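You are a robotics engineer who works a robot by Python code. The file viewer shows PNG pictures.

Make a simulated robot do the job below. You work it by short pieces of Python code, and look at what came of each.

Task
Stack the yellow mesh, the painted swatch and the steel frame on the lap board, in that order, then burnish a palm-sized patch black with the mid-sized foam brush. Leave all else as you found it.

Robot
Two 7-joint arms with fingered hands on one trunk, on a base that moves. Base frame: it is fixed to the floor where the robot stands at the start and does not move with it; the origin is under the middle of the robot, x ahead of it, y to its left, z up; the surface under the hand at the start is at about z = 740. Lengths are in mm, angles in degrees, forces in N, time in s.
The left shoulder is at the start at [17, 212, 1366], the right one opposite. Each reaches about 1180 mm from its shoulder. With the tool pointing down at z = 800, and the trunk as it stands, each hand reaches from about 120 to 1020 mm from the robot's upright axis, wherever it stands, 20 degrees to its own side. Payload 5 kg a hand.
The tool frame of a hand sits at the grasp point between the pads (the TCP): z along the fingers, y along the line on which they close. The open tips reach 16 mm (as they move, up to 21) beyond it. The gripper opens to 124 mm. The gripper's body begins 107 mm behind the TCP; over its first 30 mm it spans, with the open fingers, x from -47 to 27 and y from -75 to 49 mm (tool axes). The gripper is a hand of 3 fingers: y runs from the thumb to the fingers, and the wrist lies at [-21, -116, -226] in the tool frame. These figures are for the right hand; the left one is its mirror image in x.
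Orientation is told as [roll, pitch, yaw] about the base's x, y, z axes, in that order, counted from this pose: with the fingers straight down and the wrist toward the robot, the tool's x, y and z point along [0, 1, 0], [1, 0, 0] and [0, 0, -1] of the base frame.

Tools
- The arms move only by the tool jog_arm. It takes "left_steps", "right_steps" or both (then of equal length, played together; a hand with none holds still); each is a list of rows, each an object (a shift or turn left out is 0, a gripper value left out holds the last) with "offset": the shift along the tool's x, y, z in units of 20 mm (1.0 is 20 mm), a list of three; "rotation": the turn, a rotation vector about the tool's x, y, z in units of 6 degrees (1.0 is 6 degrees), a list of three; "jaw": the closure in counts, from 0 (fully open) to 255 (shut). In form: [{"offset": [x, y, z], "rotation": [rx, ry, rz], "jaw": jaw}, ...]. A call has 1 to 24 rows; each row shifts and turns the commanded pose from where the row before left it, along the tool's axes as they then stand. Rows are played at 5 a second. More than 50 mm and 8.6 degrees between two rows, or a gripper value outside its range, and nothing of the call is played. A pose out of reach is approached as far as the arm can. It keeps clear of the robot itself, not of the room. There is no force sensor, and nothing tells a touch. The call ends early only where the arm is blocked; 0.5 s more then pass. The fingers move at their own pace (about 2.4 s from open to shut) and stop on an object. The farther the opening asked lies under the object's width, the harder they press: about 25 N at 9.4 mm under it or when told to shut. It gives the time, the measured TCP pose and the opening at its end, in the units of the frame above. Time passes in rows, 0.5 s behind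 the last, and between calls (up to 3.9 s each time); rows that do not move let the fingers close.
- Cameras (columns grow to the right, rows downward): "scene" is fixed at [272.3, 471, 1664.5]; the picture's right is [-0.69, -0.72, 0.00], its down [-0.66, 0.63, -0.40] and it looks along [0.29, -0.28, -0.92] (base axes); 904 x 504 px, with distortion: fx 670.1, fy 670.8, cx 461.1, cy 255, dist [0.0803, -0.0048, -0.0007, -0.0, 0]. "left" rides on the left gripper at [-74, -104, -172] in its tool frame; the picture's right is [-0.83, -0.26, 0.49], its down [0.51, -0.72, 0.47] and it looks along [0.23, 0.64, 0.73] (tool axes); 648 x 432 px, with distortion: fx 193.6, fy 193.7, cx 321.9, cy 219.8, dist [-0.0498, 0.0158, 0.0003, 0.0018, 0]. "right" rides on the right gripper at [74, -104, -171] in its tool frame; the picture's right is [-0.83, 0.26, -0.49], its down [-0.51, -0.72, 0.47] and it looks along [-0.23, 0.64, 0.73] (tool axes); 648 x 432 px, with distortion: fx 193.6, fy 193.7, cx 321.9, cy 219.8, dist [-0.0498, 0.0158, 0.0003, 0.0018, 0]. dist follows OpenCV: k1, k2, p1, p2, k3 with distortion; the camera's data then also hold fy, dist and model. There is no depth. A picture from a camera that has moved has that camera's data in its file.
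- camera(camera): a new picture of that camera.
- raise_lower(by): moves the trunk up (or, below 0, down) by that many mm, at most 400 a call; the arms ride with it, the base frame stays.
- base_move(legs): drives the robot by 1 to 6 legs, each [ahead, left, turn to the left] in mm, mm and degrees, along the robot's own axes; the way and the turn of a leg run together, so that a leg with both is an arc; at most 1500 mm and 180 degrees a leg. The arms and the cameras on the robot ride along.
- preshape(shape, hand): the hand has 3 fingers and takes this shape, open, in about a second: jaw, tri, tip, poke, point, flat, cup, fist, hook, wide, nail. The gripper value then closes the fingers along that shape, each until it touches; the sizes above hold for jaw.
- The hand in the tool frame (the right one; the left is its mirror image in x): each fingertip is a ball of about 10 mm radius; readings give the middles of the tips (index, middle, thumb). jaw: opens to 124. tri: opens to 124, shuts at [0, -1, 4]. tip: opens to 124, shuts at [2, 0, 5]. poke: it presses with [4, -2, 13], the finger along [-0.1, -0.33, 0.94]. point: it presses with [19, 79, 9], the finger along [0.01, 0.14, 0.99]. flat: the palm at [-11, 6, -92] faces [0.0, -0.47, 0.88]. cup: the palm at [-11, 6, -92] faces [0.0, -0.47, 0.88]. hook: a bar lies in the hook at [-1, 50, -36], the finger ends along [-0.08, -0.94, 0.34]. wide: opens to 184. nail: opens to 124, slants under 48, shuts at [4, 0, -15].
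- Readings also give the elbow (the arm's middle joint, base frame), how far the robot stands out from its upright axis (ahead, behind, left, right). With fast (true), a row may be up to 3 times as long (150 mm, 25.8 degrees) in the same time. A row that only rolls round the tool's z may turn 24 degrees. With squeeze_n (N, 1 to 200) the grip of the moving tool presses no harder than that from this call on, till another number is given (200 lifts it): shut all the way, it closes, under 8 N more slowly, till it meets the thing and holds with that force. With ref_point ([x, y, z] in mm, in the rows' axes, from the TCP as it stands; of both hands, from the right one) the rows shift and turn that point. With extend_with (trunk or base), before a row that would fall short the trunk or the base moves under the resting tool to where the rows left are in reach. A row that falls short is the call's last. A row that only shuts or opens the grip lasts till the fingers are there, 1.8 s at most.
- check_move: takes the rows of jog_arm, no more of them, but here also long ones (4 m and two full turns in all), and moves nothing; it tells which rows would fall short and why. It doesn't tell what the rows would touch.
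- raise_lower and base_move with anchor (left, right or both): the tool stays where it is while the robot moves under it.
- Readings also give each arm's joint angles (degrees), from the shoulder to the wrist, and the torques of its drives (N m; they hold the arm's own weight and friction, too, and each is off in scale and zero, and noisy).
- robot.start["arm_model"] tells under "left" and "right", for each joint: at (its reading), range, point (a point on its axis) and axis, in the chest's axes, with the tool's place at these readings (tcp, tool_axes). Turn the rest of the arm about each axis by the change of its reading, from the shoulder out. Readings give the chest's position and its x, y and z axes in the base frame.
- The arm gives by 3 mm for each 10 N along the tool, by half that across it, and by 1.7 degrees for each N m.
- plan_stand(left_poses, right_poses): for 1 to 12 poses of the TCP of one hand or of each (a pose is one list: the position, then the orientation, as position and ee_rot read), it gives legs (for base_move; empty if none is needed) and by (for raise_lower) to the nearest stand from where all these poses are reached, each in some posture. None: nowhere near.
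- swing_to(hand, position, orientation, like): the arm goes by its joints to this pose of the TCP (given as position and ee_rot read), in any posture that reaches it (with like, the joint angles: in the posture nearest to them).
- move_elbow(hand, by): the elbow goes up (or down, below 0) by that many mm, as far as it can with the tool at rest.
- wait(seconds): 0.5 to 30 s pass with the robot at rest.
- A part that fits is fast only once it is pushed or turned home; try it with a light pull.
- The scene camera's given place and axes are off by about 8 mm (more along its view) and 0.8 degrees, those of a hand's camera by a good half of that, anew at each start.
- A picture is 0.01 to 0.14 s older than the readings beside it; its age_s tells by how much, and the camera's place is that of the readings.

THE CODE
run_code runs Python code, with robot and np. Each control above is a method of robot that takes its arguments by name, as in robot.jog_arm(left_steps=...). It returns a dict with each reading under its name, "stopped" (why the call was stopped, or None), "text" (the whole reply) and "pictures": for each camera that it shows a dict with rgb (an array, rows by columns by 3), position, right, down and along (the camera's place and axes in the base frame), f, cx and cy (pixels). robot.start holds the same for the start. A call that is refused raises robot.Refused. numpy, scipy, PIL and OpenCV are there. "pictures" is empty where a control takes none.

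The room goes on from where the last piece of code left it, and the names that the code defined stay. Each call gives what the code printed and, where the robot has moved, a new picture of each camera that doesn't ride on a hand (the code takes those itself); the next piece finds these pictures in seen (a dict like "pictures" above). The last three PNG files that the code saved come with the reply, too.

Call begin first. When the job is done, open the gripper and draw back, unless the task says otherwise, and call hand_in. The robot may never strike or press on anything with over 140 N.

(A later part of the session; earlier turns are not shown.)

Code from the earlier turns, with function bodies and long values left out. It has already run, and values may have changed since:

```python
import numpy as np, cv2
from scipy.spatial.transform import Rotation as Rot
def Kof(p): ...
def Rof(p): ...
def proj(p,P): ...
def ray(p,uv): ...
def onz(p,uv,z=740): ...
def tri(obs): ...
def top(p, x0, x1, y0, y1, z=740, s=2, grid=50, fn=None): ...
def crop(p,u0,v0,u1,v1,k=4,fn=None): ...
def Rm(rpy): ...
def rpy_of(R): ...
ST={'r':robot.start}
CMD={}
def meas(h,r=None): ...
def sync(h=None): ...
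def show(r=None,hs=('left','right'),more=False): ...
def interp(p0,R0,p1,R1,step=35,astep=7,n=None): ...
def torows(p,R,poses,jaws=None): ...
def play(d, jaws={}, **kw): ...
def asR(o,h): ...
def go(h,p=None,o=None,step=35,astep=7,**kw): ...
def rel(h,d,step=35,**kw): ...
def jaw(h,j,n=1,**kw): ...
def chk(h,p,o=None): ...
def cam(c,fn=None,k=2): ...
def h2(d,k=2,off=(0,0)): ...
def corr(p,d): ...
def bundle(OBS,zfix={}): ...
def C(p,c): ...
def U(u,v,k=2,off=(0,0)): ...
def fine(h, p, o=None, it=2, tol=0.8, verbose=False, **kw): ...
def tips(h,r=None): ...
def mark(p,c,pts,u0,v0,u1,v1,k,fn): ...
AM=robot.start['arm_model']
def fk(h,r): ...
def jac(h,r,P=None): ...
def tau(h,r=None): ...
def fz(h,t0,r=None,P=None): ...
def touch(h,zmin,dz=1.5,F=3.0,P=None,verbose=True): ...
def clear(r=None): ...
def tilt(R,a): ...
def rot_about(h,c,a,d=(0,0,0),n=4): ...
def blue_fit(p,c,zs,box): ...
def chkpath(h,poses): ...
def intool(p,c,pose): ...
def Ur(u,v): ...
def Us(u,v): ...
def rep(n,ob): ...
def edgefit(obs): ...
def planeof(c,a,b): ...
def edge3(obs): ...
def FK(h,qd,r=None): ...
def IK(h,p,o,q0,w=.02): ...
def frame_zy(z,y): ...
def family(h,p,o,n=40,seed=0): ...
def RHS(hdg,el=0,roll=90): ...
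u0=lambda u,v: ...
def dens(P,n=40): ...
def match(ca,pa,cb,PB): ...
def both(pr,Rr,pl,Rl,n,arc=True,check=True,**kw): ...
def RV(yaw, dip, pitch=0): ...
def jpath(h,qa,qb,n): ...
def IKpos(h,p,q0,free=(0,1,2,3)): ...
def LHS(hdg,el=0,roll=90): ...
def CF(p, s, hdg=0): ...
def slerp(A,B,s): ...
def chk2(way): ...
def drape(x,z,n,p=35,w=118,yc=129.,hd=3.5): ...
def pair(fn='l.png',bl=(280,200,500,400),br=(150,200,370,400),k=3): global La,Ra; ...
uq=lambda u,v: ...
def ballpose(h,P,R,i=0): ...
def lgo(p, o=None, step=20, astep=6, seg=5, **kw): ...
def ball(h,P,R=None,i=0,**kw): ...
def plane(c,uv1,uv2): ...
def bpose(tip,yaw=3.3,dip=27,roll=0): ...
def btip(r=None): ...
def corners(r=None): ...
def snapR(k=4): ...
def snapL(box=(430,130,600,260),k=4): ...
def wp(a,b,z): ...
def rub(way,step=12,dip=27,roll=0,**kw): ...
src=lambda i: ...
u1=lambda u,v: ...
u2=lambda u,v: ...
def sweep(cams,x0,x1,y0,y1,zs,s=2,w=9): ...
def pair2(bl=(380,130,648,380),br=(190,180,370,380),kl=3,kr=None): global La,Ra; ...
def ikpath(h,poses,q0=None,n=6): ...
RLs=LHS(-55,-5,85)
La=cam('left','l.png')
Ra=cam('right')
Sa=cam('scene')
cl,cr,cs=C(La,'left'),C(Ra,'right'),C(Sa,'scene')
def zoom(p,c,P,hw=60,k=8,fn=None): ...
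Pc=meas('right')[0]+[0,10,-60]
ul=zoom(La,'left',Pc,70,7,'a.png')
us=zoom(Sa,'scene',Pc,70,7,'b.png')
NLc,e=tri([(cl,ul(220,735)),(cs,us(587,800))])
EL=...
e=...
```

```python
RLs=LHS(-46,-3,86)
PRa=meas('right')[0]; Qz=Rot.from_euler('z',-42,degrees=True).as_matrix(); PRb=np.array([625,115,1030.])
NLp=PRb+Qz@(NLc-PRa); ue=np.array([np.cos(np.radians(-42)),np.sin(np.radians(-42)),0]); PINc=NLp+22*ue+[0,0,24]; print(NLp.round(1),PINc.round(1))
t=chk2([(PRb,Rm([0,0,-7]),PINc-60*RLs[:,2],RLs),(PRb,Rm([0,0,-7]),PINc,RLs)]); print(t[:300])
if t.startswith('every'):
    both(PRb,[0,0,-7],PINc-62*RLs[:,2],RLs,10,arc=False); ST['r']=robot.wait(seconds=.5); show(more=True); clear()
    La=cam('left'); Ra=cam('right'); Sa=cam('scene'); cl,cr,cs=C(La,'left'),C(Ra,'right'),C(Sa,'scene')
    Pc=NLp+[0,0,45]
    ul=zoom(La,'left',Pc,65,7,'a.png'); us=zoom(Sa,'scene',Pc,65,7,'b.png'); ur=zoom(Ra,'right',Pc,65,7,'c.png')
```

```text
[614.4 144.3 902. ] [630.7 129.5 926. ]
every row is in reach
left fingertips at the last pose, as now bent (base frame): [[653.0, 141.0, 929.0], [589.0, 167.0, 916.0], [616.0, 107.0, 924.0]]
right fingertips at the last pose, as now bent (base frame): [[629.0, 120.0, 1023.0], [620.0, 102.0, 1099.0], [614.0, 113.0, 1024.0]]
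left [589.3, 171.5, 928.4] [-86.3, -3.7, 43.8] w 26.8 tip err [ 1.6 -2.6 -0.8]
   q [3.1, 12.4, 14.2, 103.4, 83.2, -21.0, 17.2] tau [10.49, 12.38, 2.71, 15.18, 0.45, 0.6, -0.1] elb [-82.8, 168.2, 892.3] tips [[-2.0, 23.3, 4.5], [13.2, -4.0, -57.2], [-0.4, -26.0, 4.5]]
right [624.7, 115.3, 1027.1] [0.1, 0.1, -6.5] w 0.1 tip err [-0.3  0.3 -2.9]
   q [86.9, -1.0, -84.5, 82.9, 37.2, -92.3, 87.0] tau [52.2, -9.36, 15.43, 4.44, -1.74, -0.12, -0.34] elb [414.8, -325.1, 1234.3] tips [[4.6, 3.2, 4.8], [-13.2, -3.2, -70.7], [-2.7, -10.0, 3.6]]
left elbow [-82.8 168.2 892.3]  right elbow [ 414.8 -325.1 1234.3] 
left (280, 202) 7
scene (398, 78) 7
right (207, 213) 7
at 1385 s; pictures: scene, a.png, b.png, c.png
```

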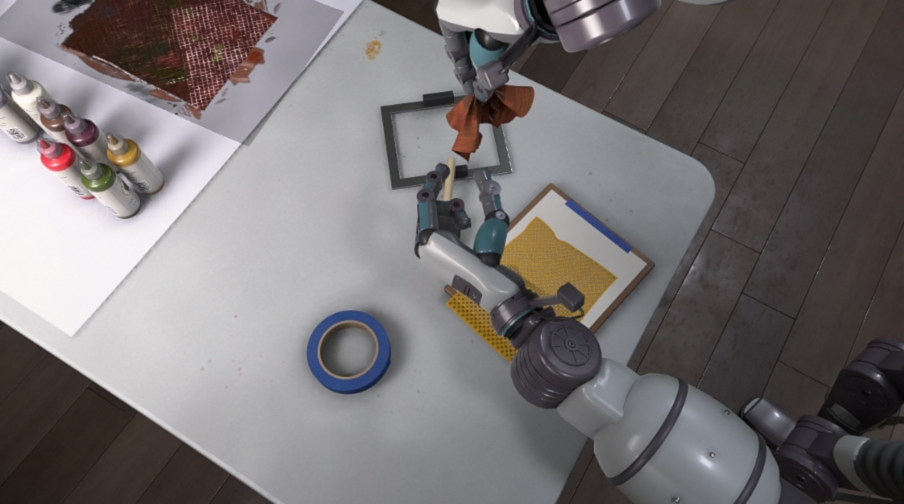

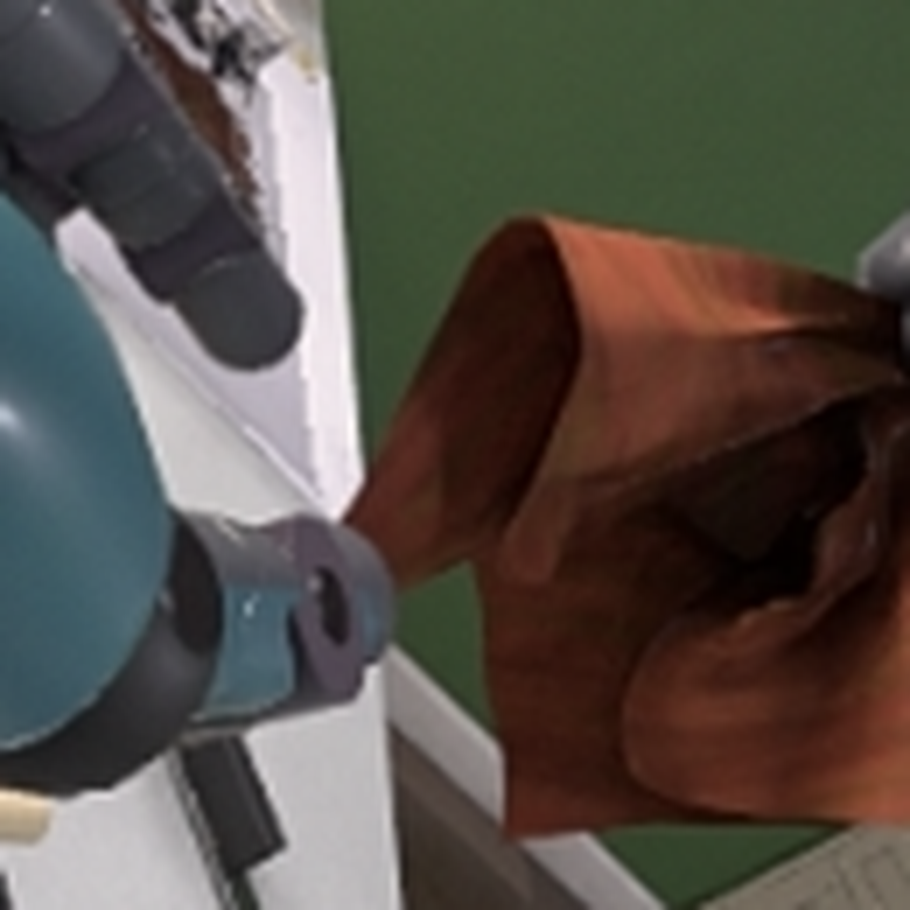

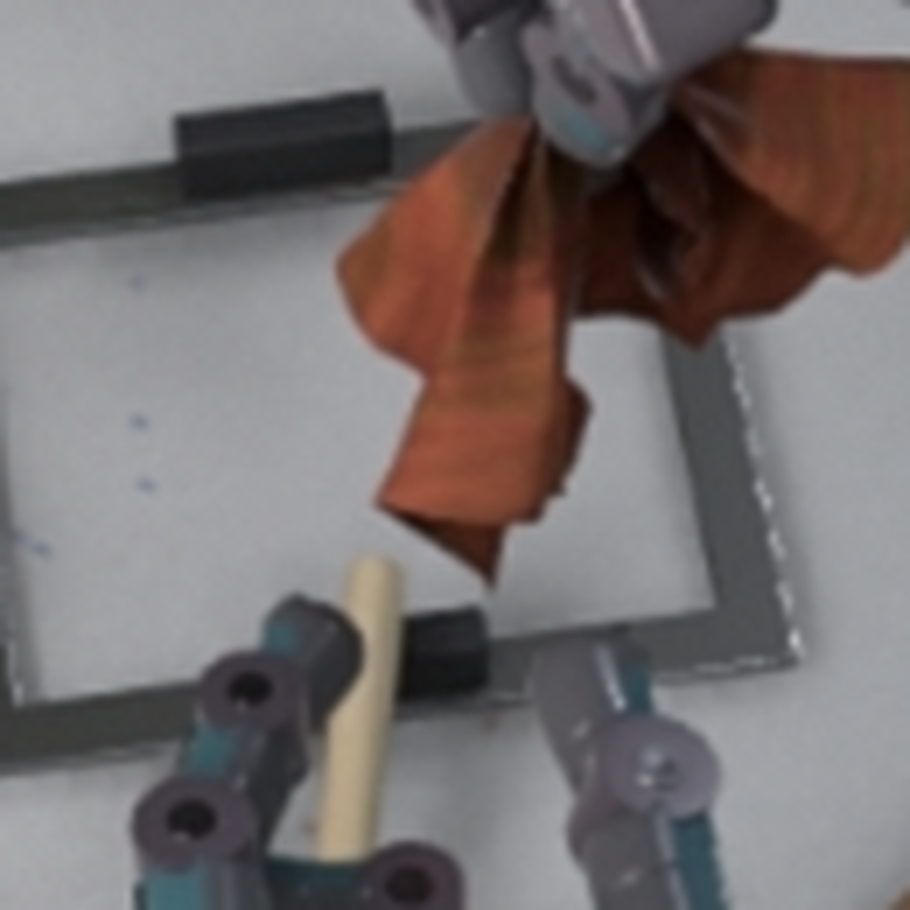

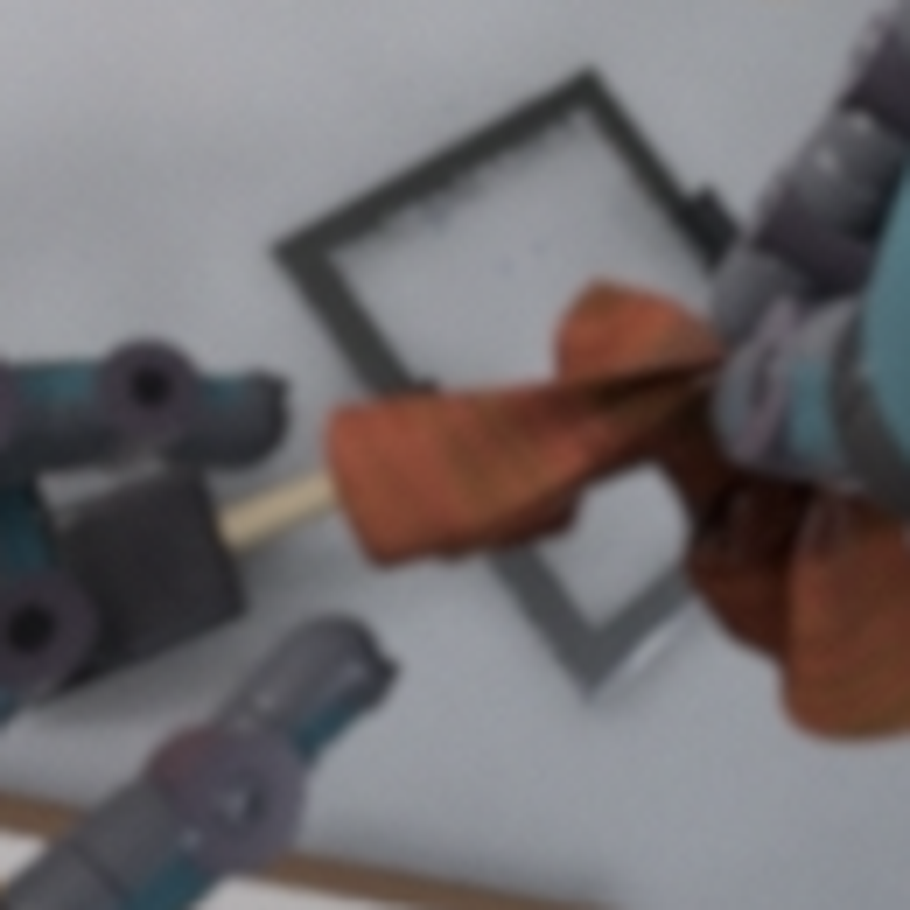

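```python
print(onz(cs,us(490,585),900), NLp)
go('left',PINc+[-1,1,-2],RLs,step=8); show(hs=('left',)); print(tips('left').round(1))
La=cam('left'); Ra=cam('right'); Sa=cam('scene'); cl,cr,cs=C(La,'left'),C(Ra,'right'),C(Sa,'scene')
Pc=NLp+[0,0,35]
ul=zoom(La,'left',Pc,55,8,'a.png'); us=zoom(Sa,'scene',Pc,55,8,'b.png'); ur=zoom(Ra,'right',Pc,55,8,'c.png')
```

```text
[[613.81 137.51 900.  ]] [614.4  144.26 902.  ]
left [631.3, 130.1, 922.6] [-86.4, -3.7, 43.7] w 26.8 tip err [ 1.6 -0.4 -1.4]
[[651.2 142.7 925.8]
 [588.8 169.6 912.8]
 [615.7 108.9 921. ]]
left (260, 198) 8
scene (408, 93) 8
right (215, 225) 8
at 1387 s; pictures: scene, a.png, b.png, c.png
```

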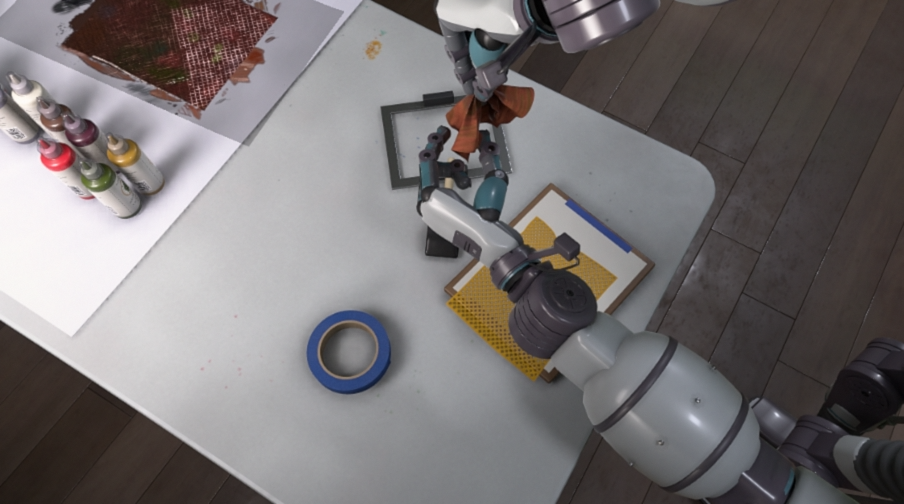

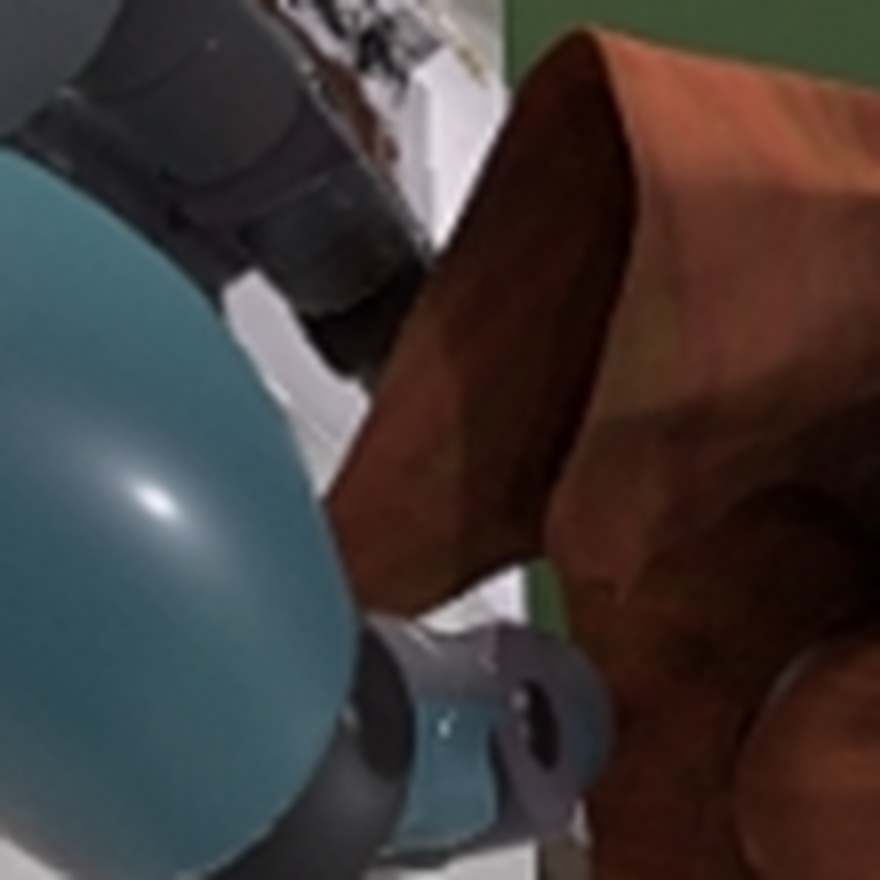

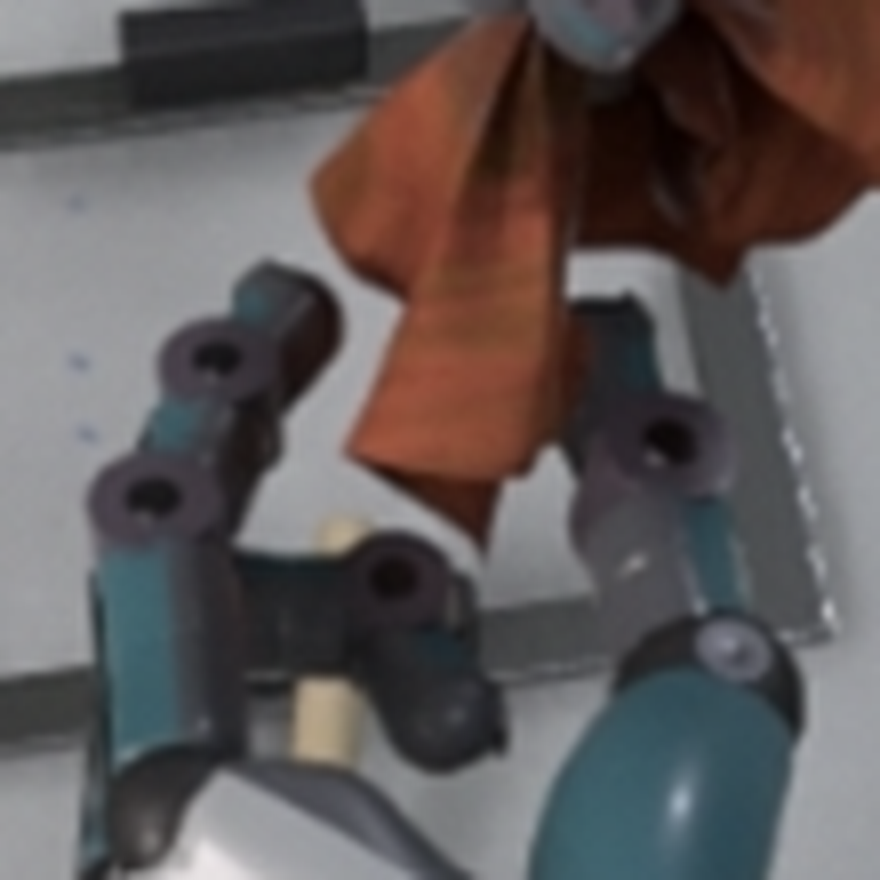

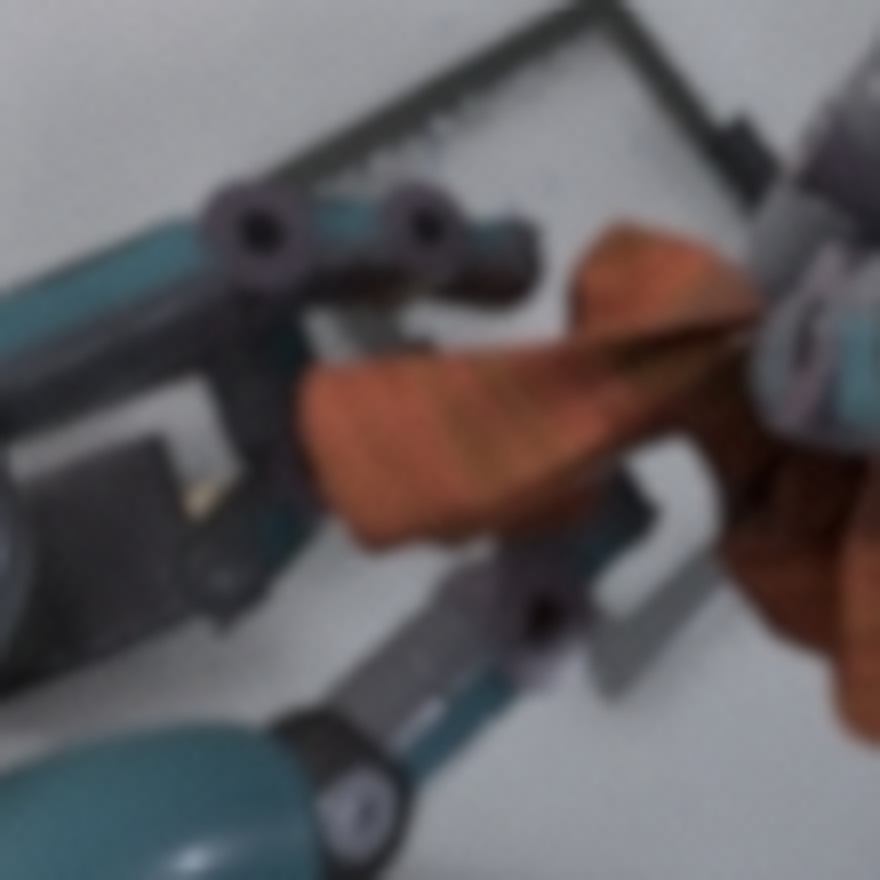

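```python
r=jaw('left',255,4,squeeze_n=8); print(r['left_width'],r['left_fingertips'],r['right_fingertips'])
La=cam('left'); Ra=cam('right'); Sa=cam('scene')
ul=zoom(La,'left',Pc,55,8,'a.png'); us=zoom(Sa,'scene',Pc,55,8,'b.png'); ur=zoom(Ra,'right',Pc,55,8,'c.png')
```

```text
0.1 [[-2.7, 7.4, 6.3], [13.2, -5.0, -63.8], [1.2, -10.6, 5.6]] [[4.6, 3.2, 4.8], [-13.2, -3.2, -70.7], [-2.7, -10.0, 3.6]]
left (260, 198) 8
scene (408, 93) 8
right (215, 225) 8
at 1390 s; pictures: scene, a.png, b.png, c.png
```

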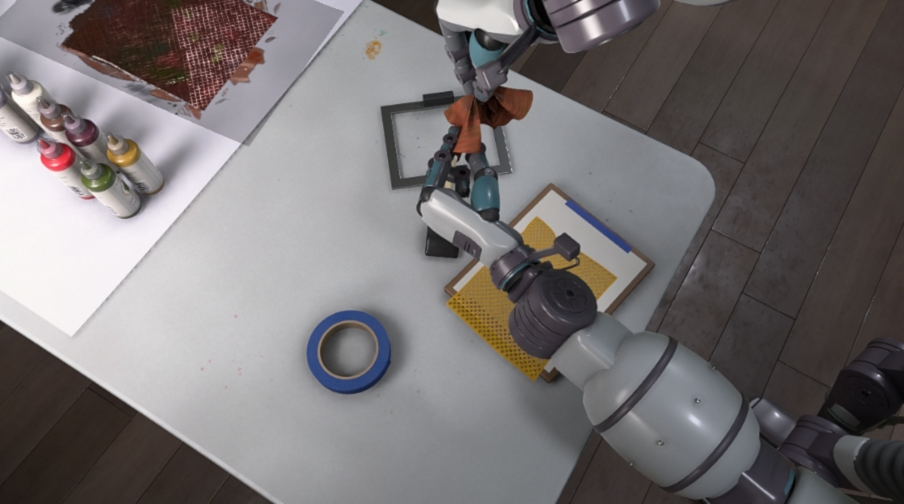

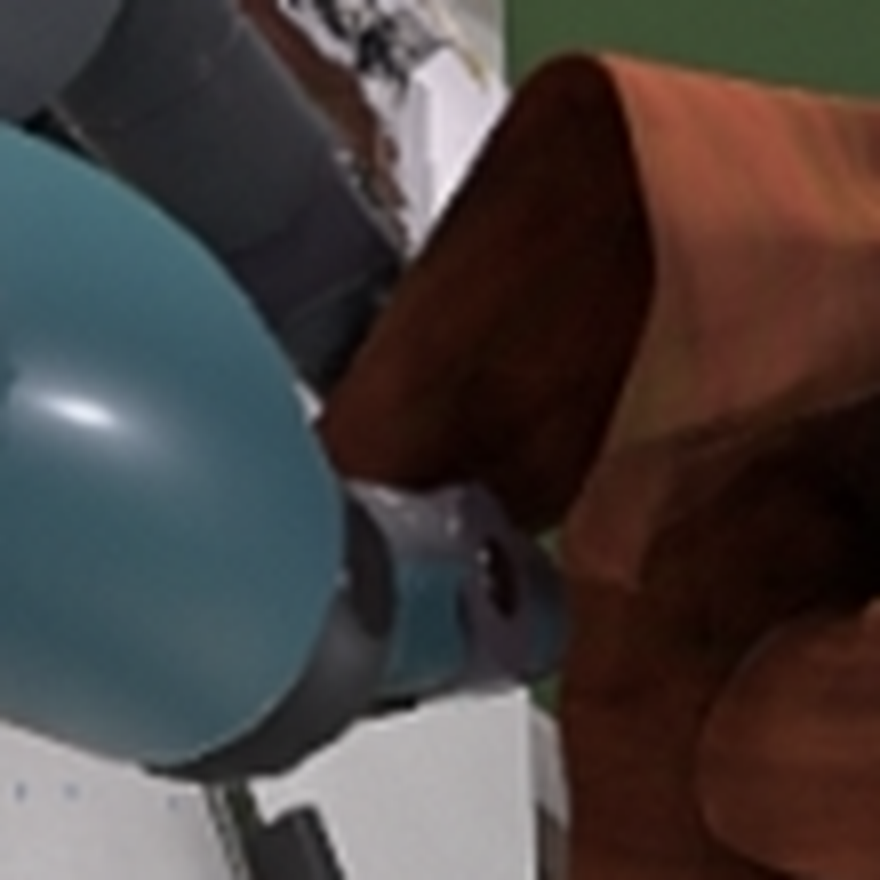

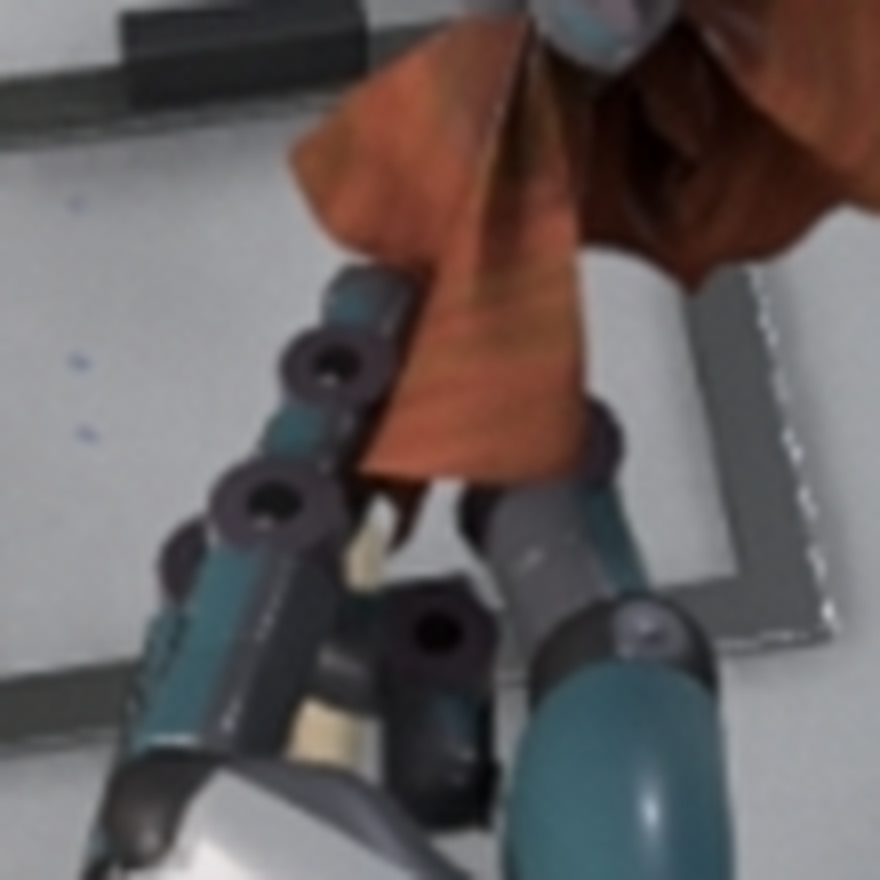

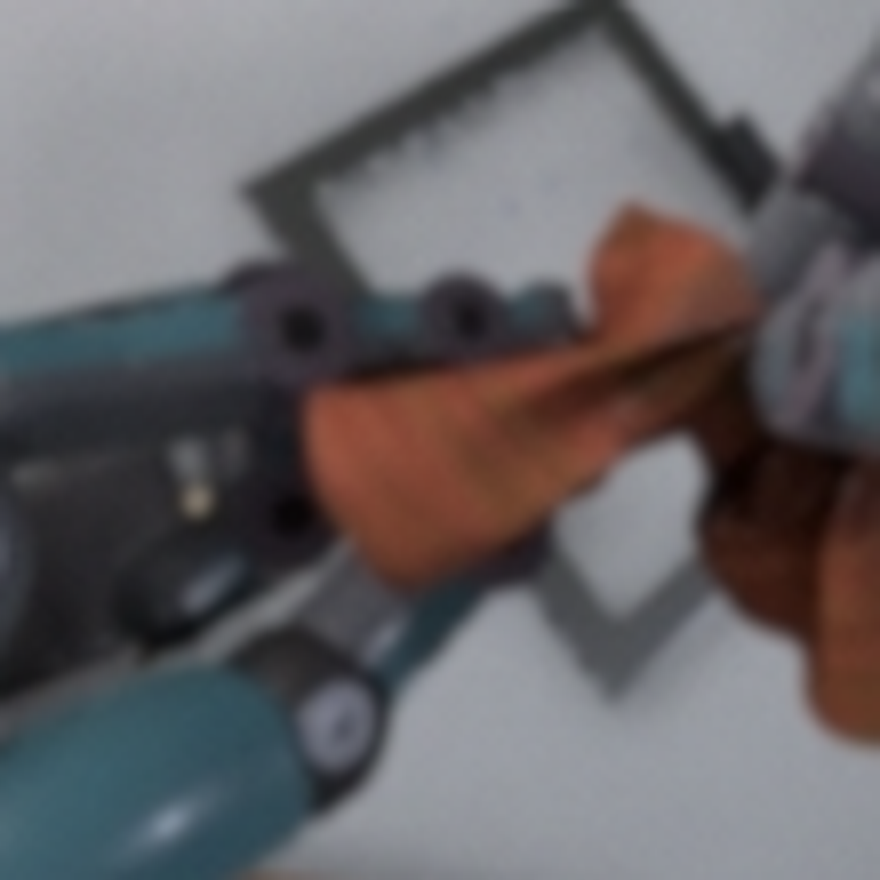

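```python
sync()
PLo,RLo=CMD['left']; PRo,RRo=CMD['right']; dloc=RLo.T@(PRo-PLo); print(dloc.round(1))
RLn=CF(45,-18); Tm=RLn@RLo.T; dn=RLn@dloc; dn*=92/np.linalg.norm(dn); print(dn.round(1),(Tm@RRo).round(2))
PLn=np.array([640,190,1010.])
for s in (.5,.7,1.):
    RRn=slerp(RRo,Tm@RRo,s); print(s,rpy_of(RRn).round(),chk2([(PLn+dn,RRn,PLn,RLn)])[:160].replace('\n',' '))
RRn=slerp(RRo,Tm@RRo,.6)
r=both(PLn+dn,RRn,PLn,RLn,20)
if r is not None:
    show(more=True); clear()
    La=cam('left'); Ra=cam('right'); Sa=cam('scene'); Pc=meas('left')[0]+[0,-50,-30]
    ul=zoom(La,'left',Pc,90,5,'a.png'); us=zoom(Sa,'scene',Pc,90,5,'b.png'); ur=zoom(Ra,'right',Pc,90,5,'c.png')
```

```text
[-105.5   -7.5   -1.8]
[-25.7 -86.8  16.5] [[ 0.14  0.97  0.22]
 [ 0.28 -0.25  0.93]
 [ 0.95 -0.07 -0.3 ]]
0.5 [ 36.   1. -11.] every row is in reach left fingertips at the last pose, as now bent (base frame): [[649.0, 185.0, 1013.0], [592.0, 224.0, 1053.0], [636.0, 189.0, 1000.0]] right
0.7 [ 51.   2. -13.] every row is in reach left fingertips at the last pose, as now bent (base frame): [[649.0, 185.0, 1013.0], [592.0, 224.0, 1053.0], [636.0, 189.0, 1000.0]] right
1.0 [ 72.   4. -14.] every row is in reach left fingertips at the last pose, as now bent (base frame): [[649.0, 185.0, 1013.0], [592.0, 224.0, 1053.0], [636.0, 189.0, 1000.0]] right
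left [639.9, 189.2, 1010.0] [-18.7, -45.3, 1.1] w 0.1 tip err [-0.1 -0.8  0. ]
   q [11.2, 32.9, 4.6, 110.9, 48.2, -25.7, 0.6] tau [15.05, 20.02, 7.69, 12.51, 0.3, 1.69, 0.07] elb [-14.0, 319.7, 959.3] tips [[-2.7, 7.4, 6.3], [13.3, -3.0, -70.7], [1.4, -8.8, 3.9]]
right [613.9, 102.8, 1026.5] [43.5, 1.2, -11.9] w 0.1 tip err [-0.4 -0.4  0. ]
   q [69.8, 15.7, -75.0, 101.8, 18.9, -65.0, 112.4] tau [46.63, -9.13, 14.11, 7.51, -1.83, 0.79, -0.39] elb [355.1, -467.0, 1113.6] tips [[4.6, 3.2, 4.8], [-13.2, -3.2, -70.7], [-3.7, -7.9, 4.5]]
left elbow [-14.  319.7 959.3]  right elbow [ 355.1 -467.  1113.6] 
left (280, 186) 5
scene (362, 23) 5
right (214, 174) 5
at 1395 s; pictures: scene, a.png, b.png, c.png
```

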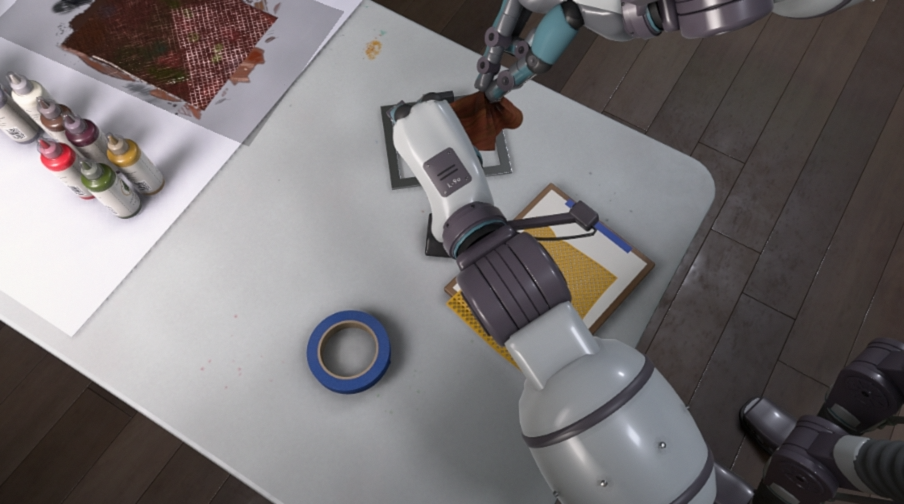

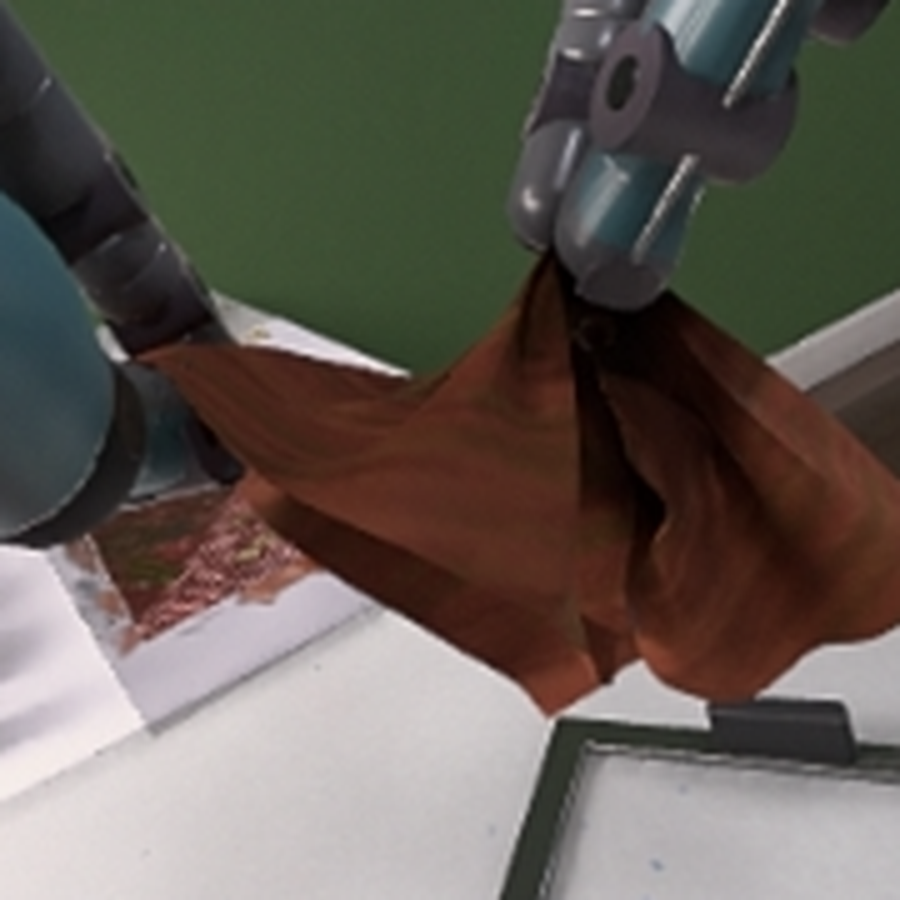

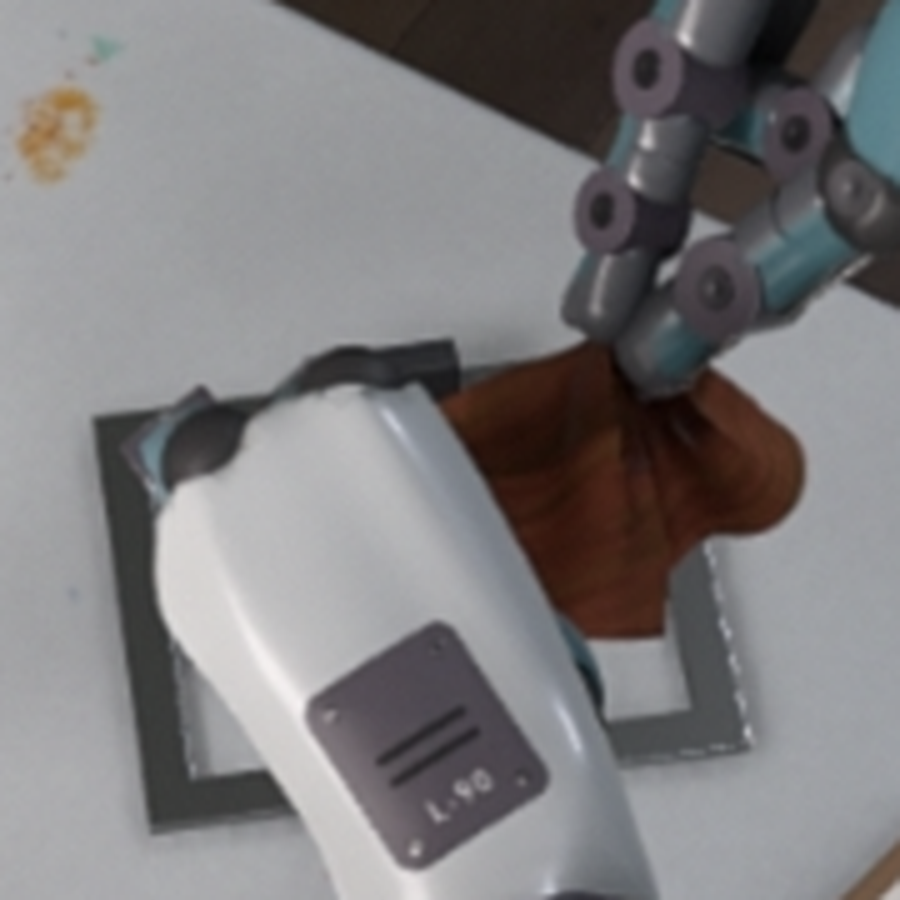

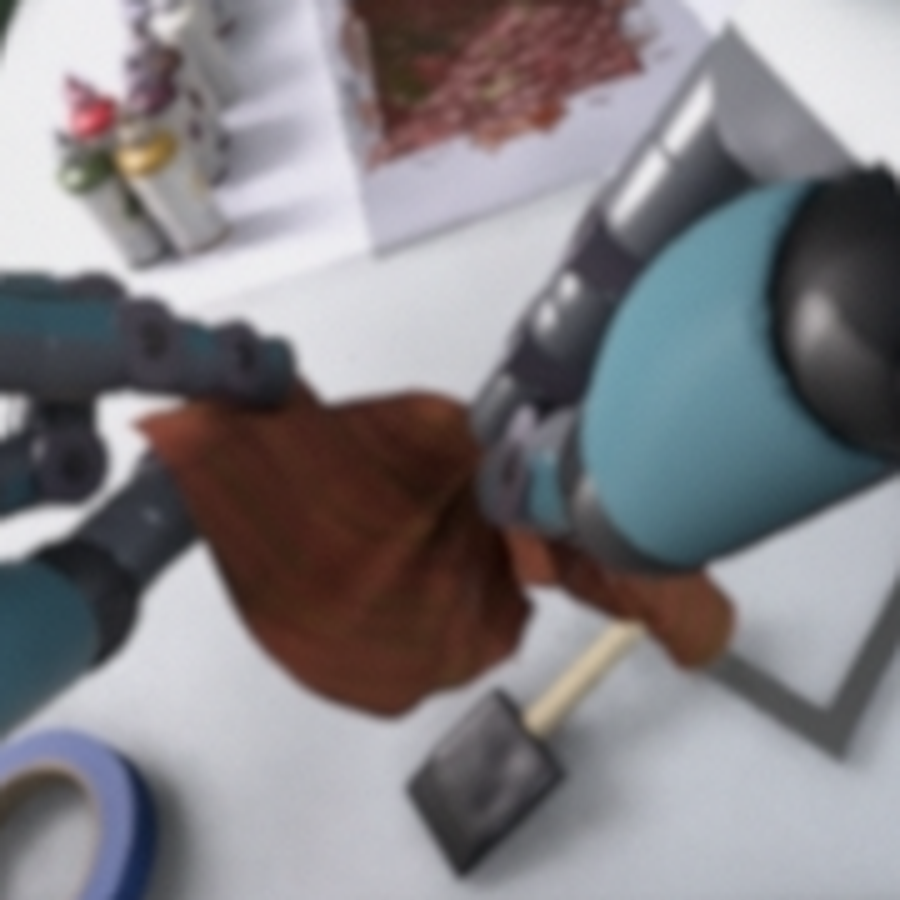

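```python
r=both((630,118,975),CMD['right'][1],(640,190,1025),CMD['left'][1],8)
jaw('right',190,2); go('right',(610,20,1000),None,step=15); go('right',(600,10,960),[20,-35,20],step=15,astep=6); ST['r']=robot.wait(seconds=1.5); show(more=True); clear()
La=cam('left'); Ra=cam('right'); Sa=cam('scene'); Pc=meas('left')[0]+[0,-10,-100]
ul=zoom(La,'left',Pc,90,5,'a.png'); us=zoom(Sa,'scene',Pc,90,5,'b.png'); ur=zoom(Ra,'right',Pc,110,4,'c.png')
```

```text
left [639.9, 189.8, 1025.5] [-18.9, -45.2, 1.1] w 0.1 tip err [-0.1 -0.2  0.5]
   q [11.9, 32.8, 5.5, 112.2, 47.7, -27.7, 1.6] tau [15.72, 19.61, 8.02, 12.38, 0.2, 1.78, 0.15] elb [-10.4, 319.1, 957.8] tips [[-4.4, 6.9, 4.9], [13.3, -3.0, -70.7], [4.6, -9.1, 3.5]]
right [601.7, 10.4, 960.9] [20.3, -35.1, 20.0] w 29.3 tip err [1.7 0.4 0.9]
   q [67.6, 29.9, -86.3, 107.1, -14.1, -41.3, 95.8] tau [42.79, -2.45, 14.38, 8.15, -1.56, 0.2, -0.27] elb [308.2, -578.5, 1112.6] tips [[1.6, 24.4, 5.0], [-13.3, -4.1, -56.4], [-0.6, -25.5, 3.8]]
left elbow [-10.4 319.1 957.8]  right elbow [ 308.2 -578.5 1112.6] 
left (265, 252) 5
scene (339, 67) 5
right (128, 115) 4
at 1409 s; pictures: scene, a.png, b.png, c.png
```

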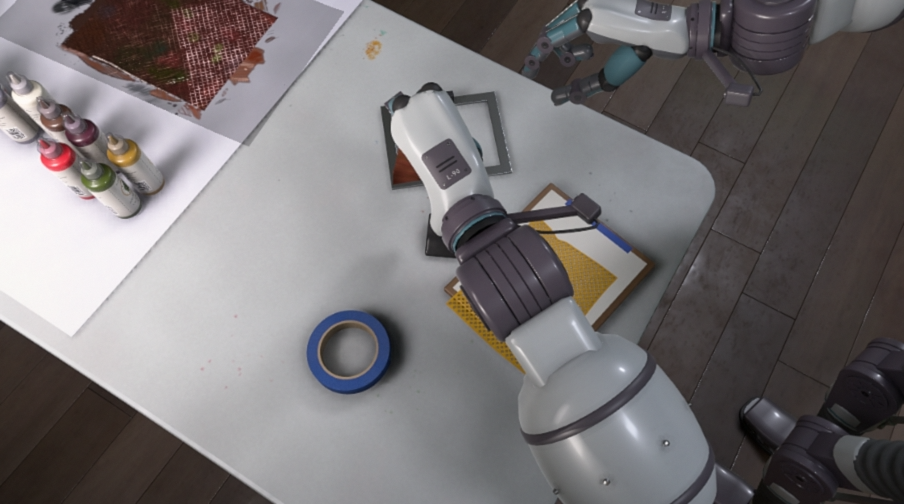

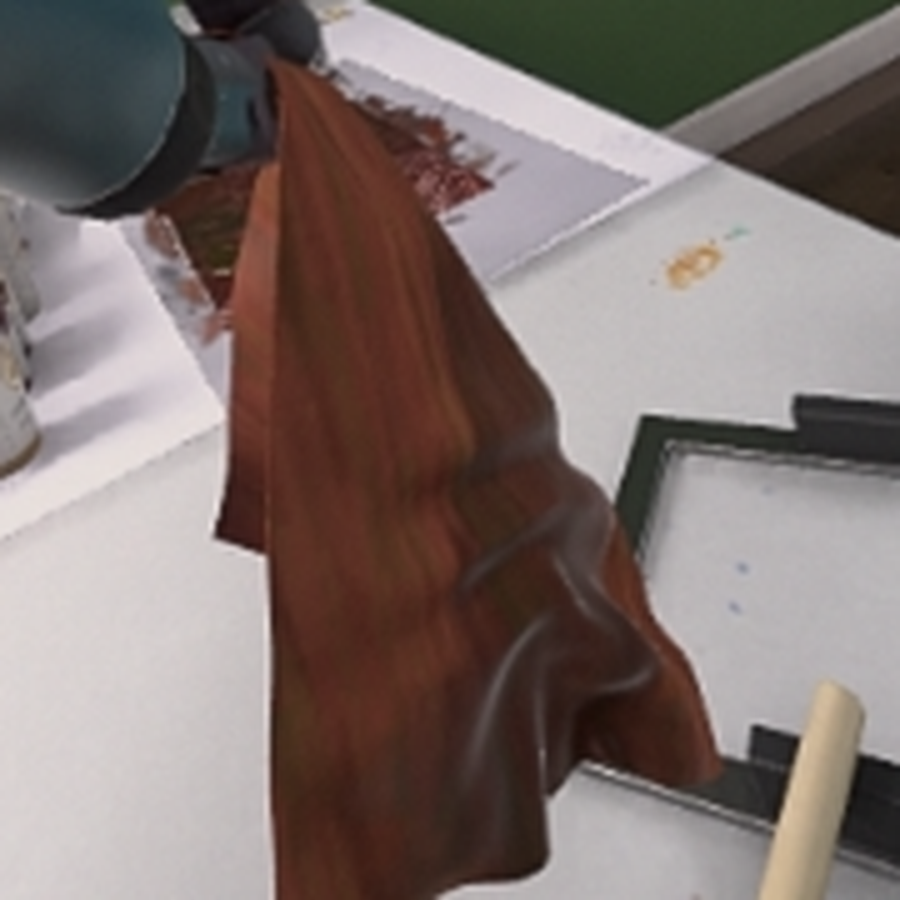

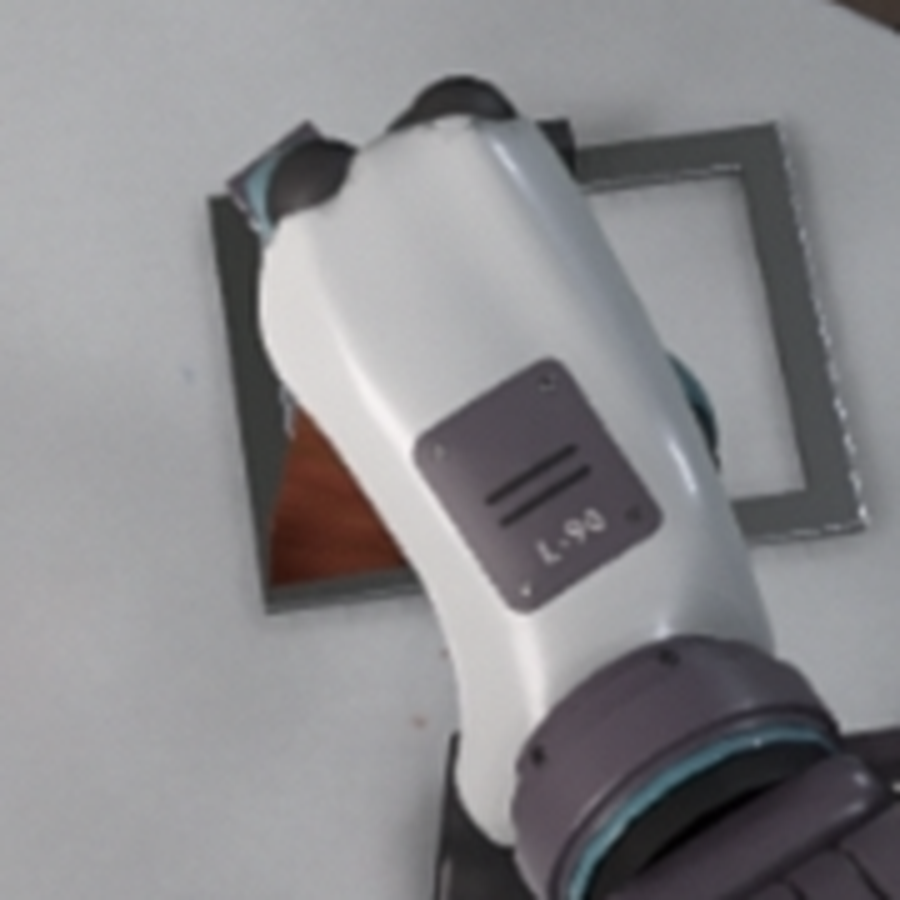

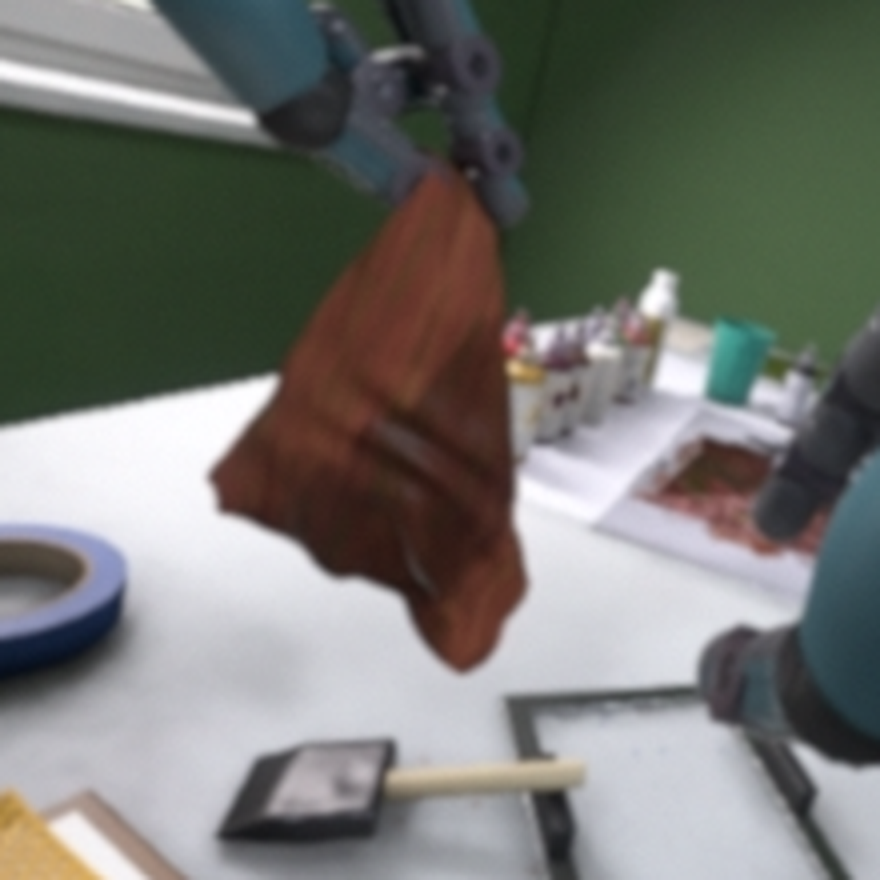

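```python
lgo((650,350,1010),CF(45,-18),step=14); clear(); print(ST['r']['left_fingertips'])
ST['r']=robot.preshape(shape='jaw',hand='right'); 
play({'right':interp(*CMD['right'],np.array([480,-40,850.]),Rm([0,-10,15]),n=10)},{'right':[90]*10}); show(more=True)
Sa=cam('scene'); La=cam('left','l.png'); Ra=cam('right','r.png'); top(C(Sa,'scene'),330,590,-30,290,z=756,s=3,grid=20,fn='s.png');
```

```text
elbow lowered [-25.2, 438.2, 1068.8] [7.6, 303.0, 948.3]
left elbow [ 11.8 315.1 953.8]  right elbow [ 309.9 -578.8 1112. ] 
[[-4.1, 4.6, 4.8], [13.3, -3.0, -70.7], [5.5, -9.9, 4.1]]
left [649.3, 347.4, 1008.5] [-18.9, -45.2, 1.1] w 0.1 tip err [-0.7 -2.6 -1.5]
   q [15.2, 31.4, 20.1, 96.6, 80.2, -37.2, -33.9] tau [17.49, 24.16, 7.47, 12.79, 0.95, 1.08, 0.13] elb [11.8, 315.1, 953.8] tips [[-4.1, 4.6, 4.8], [13.3, -3.0, -70.7], [4.2, -9.5, 4.4]]
right [481.0, -41.1, 851.2] [0.4, -10.1, 15.0] w 80.7 jaw err [ 1.  -1.1  1.2]
   q [69.2, 25.4, -96.0, 114.6, 7.4, -76.9, 85.1] tau [40.15, -3.38, 12.37, 9.62, -2.03, -0.07, -0.44] elb [324.4, -543.1, 1111.7] tips [[7.5, 48.9, 4.6], [-15.5, 49.8, 4.8], [-0.1, -50.9, 3.0]]
at 1420 s; pictures: scene, l.png, r.png, s.png
```

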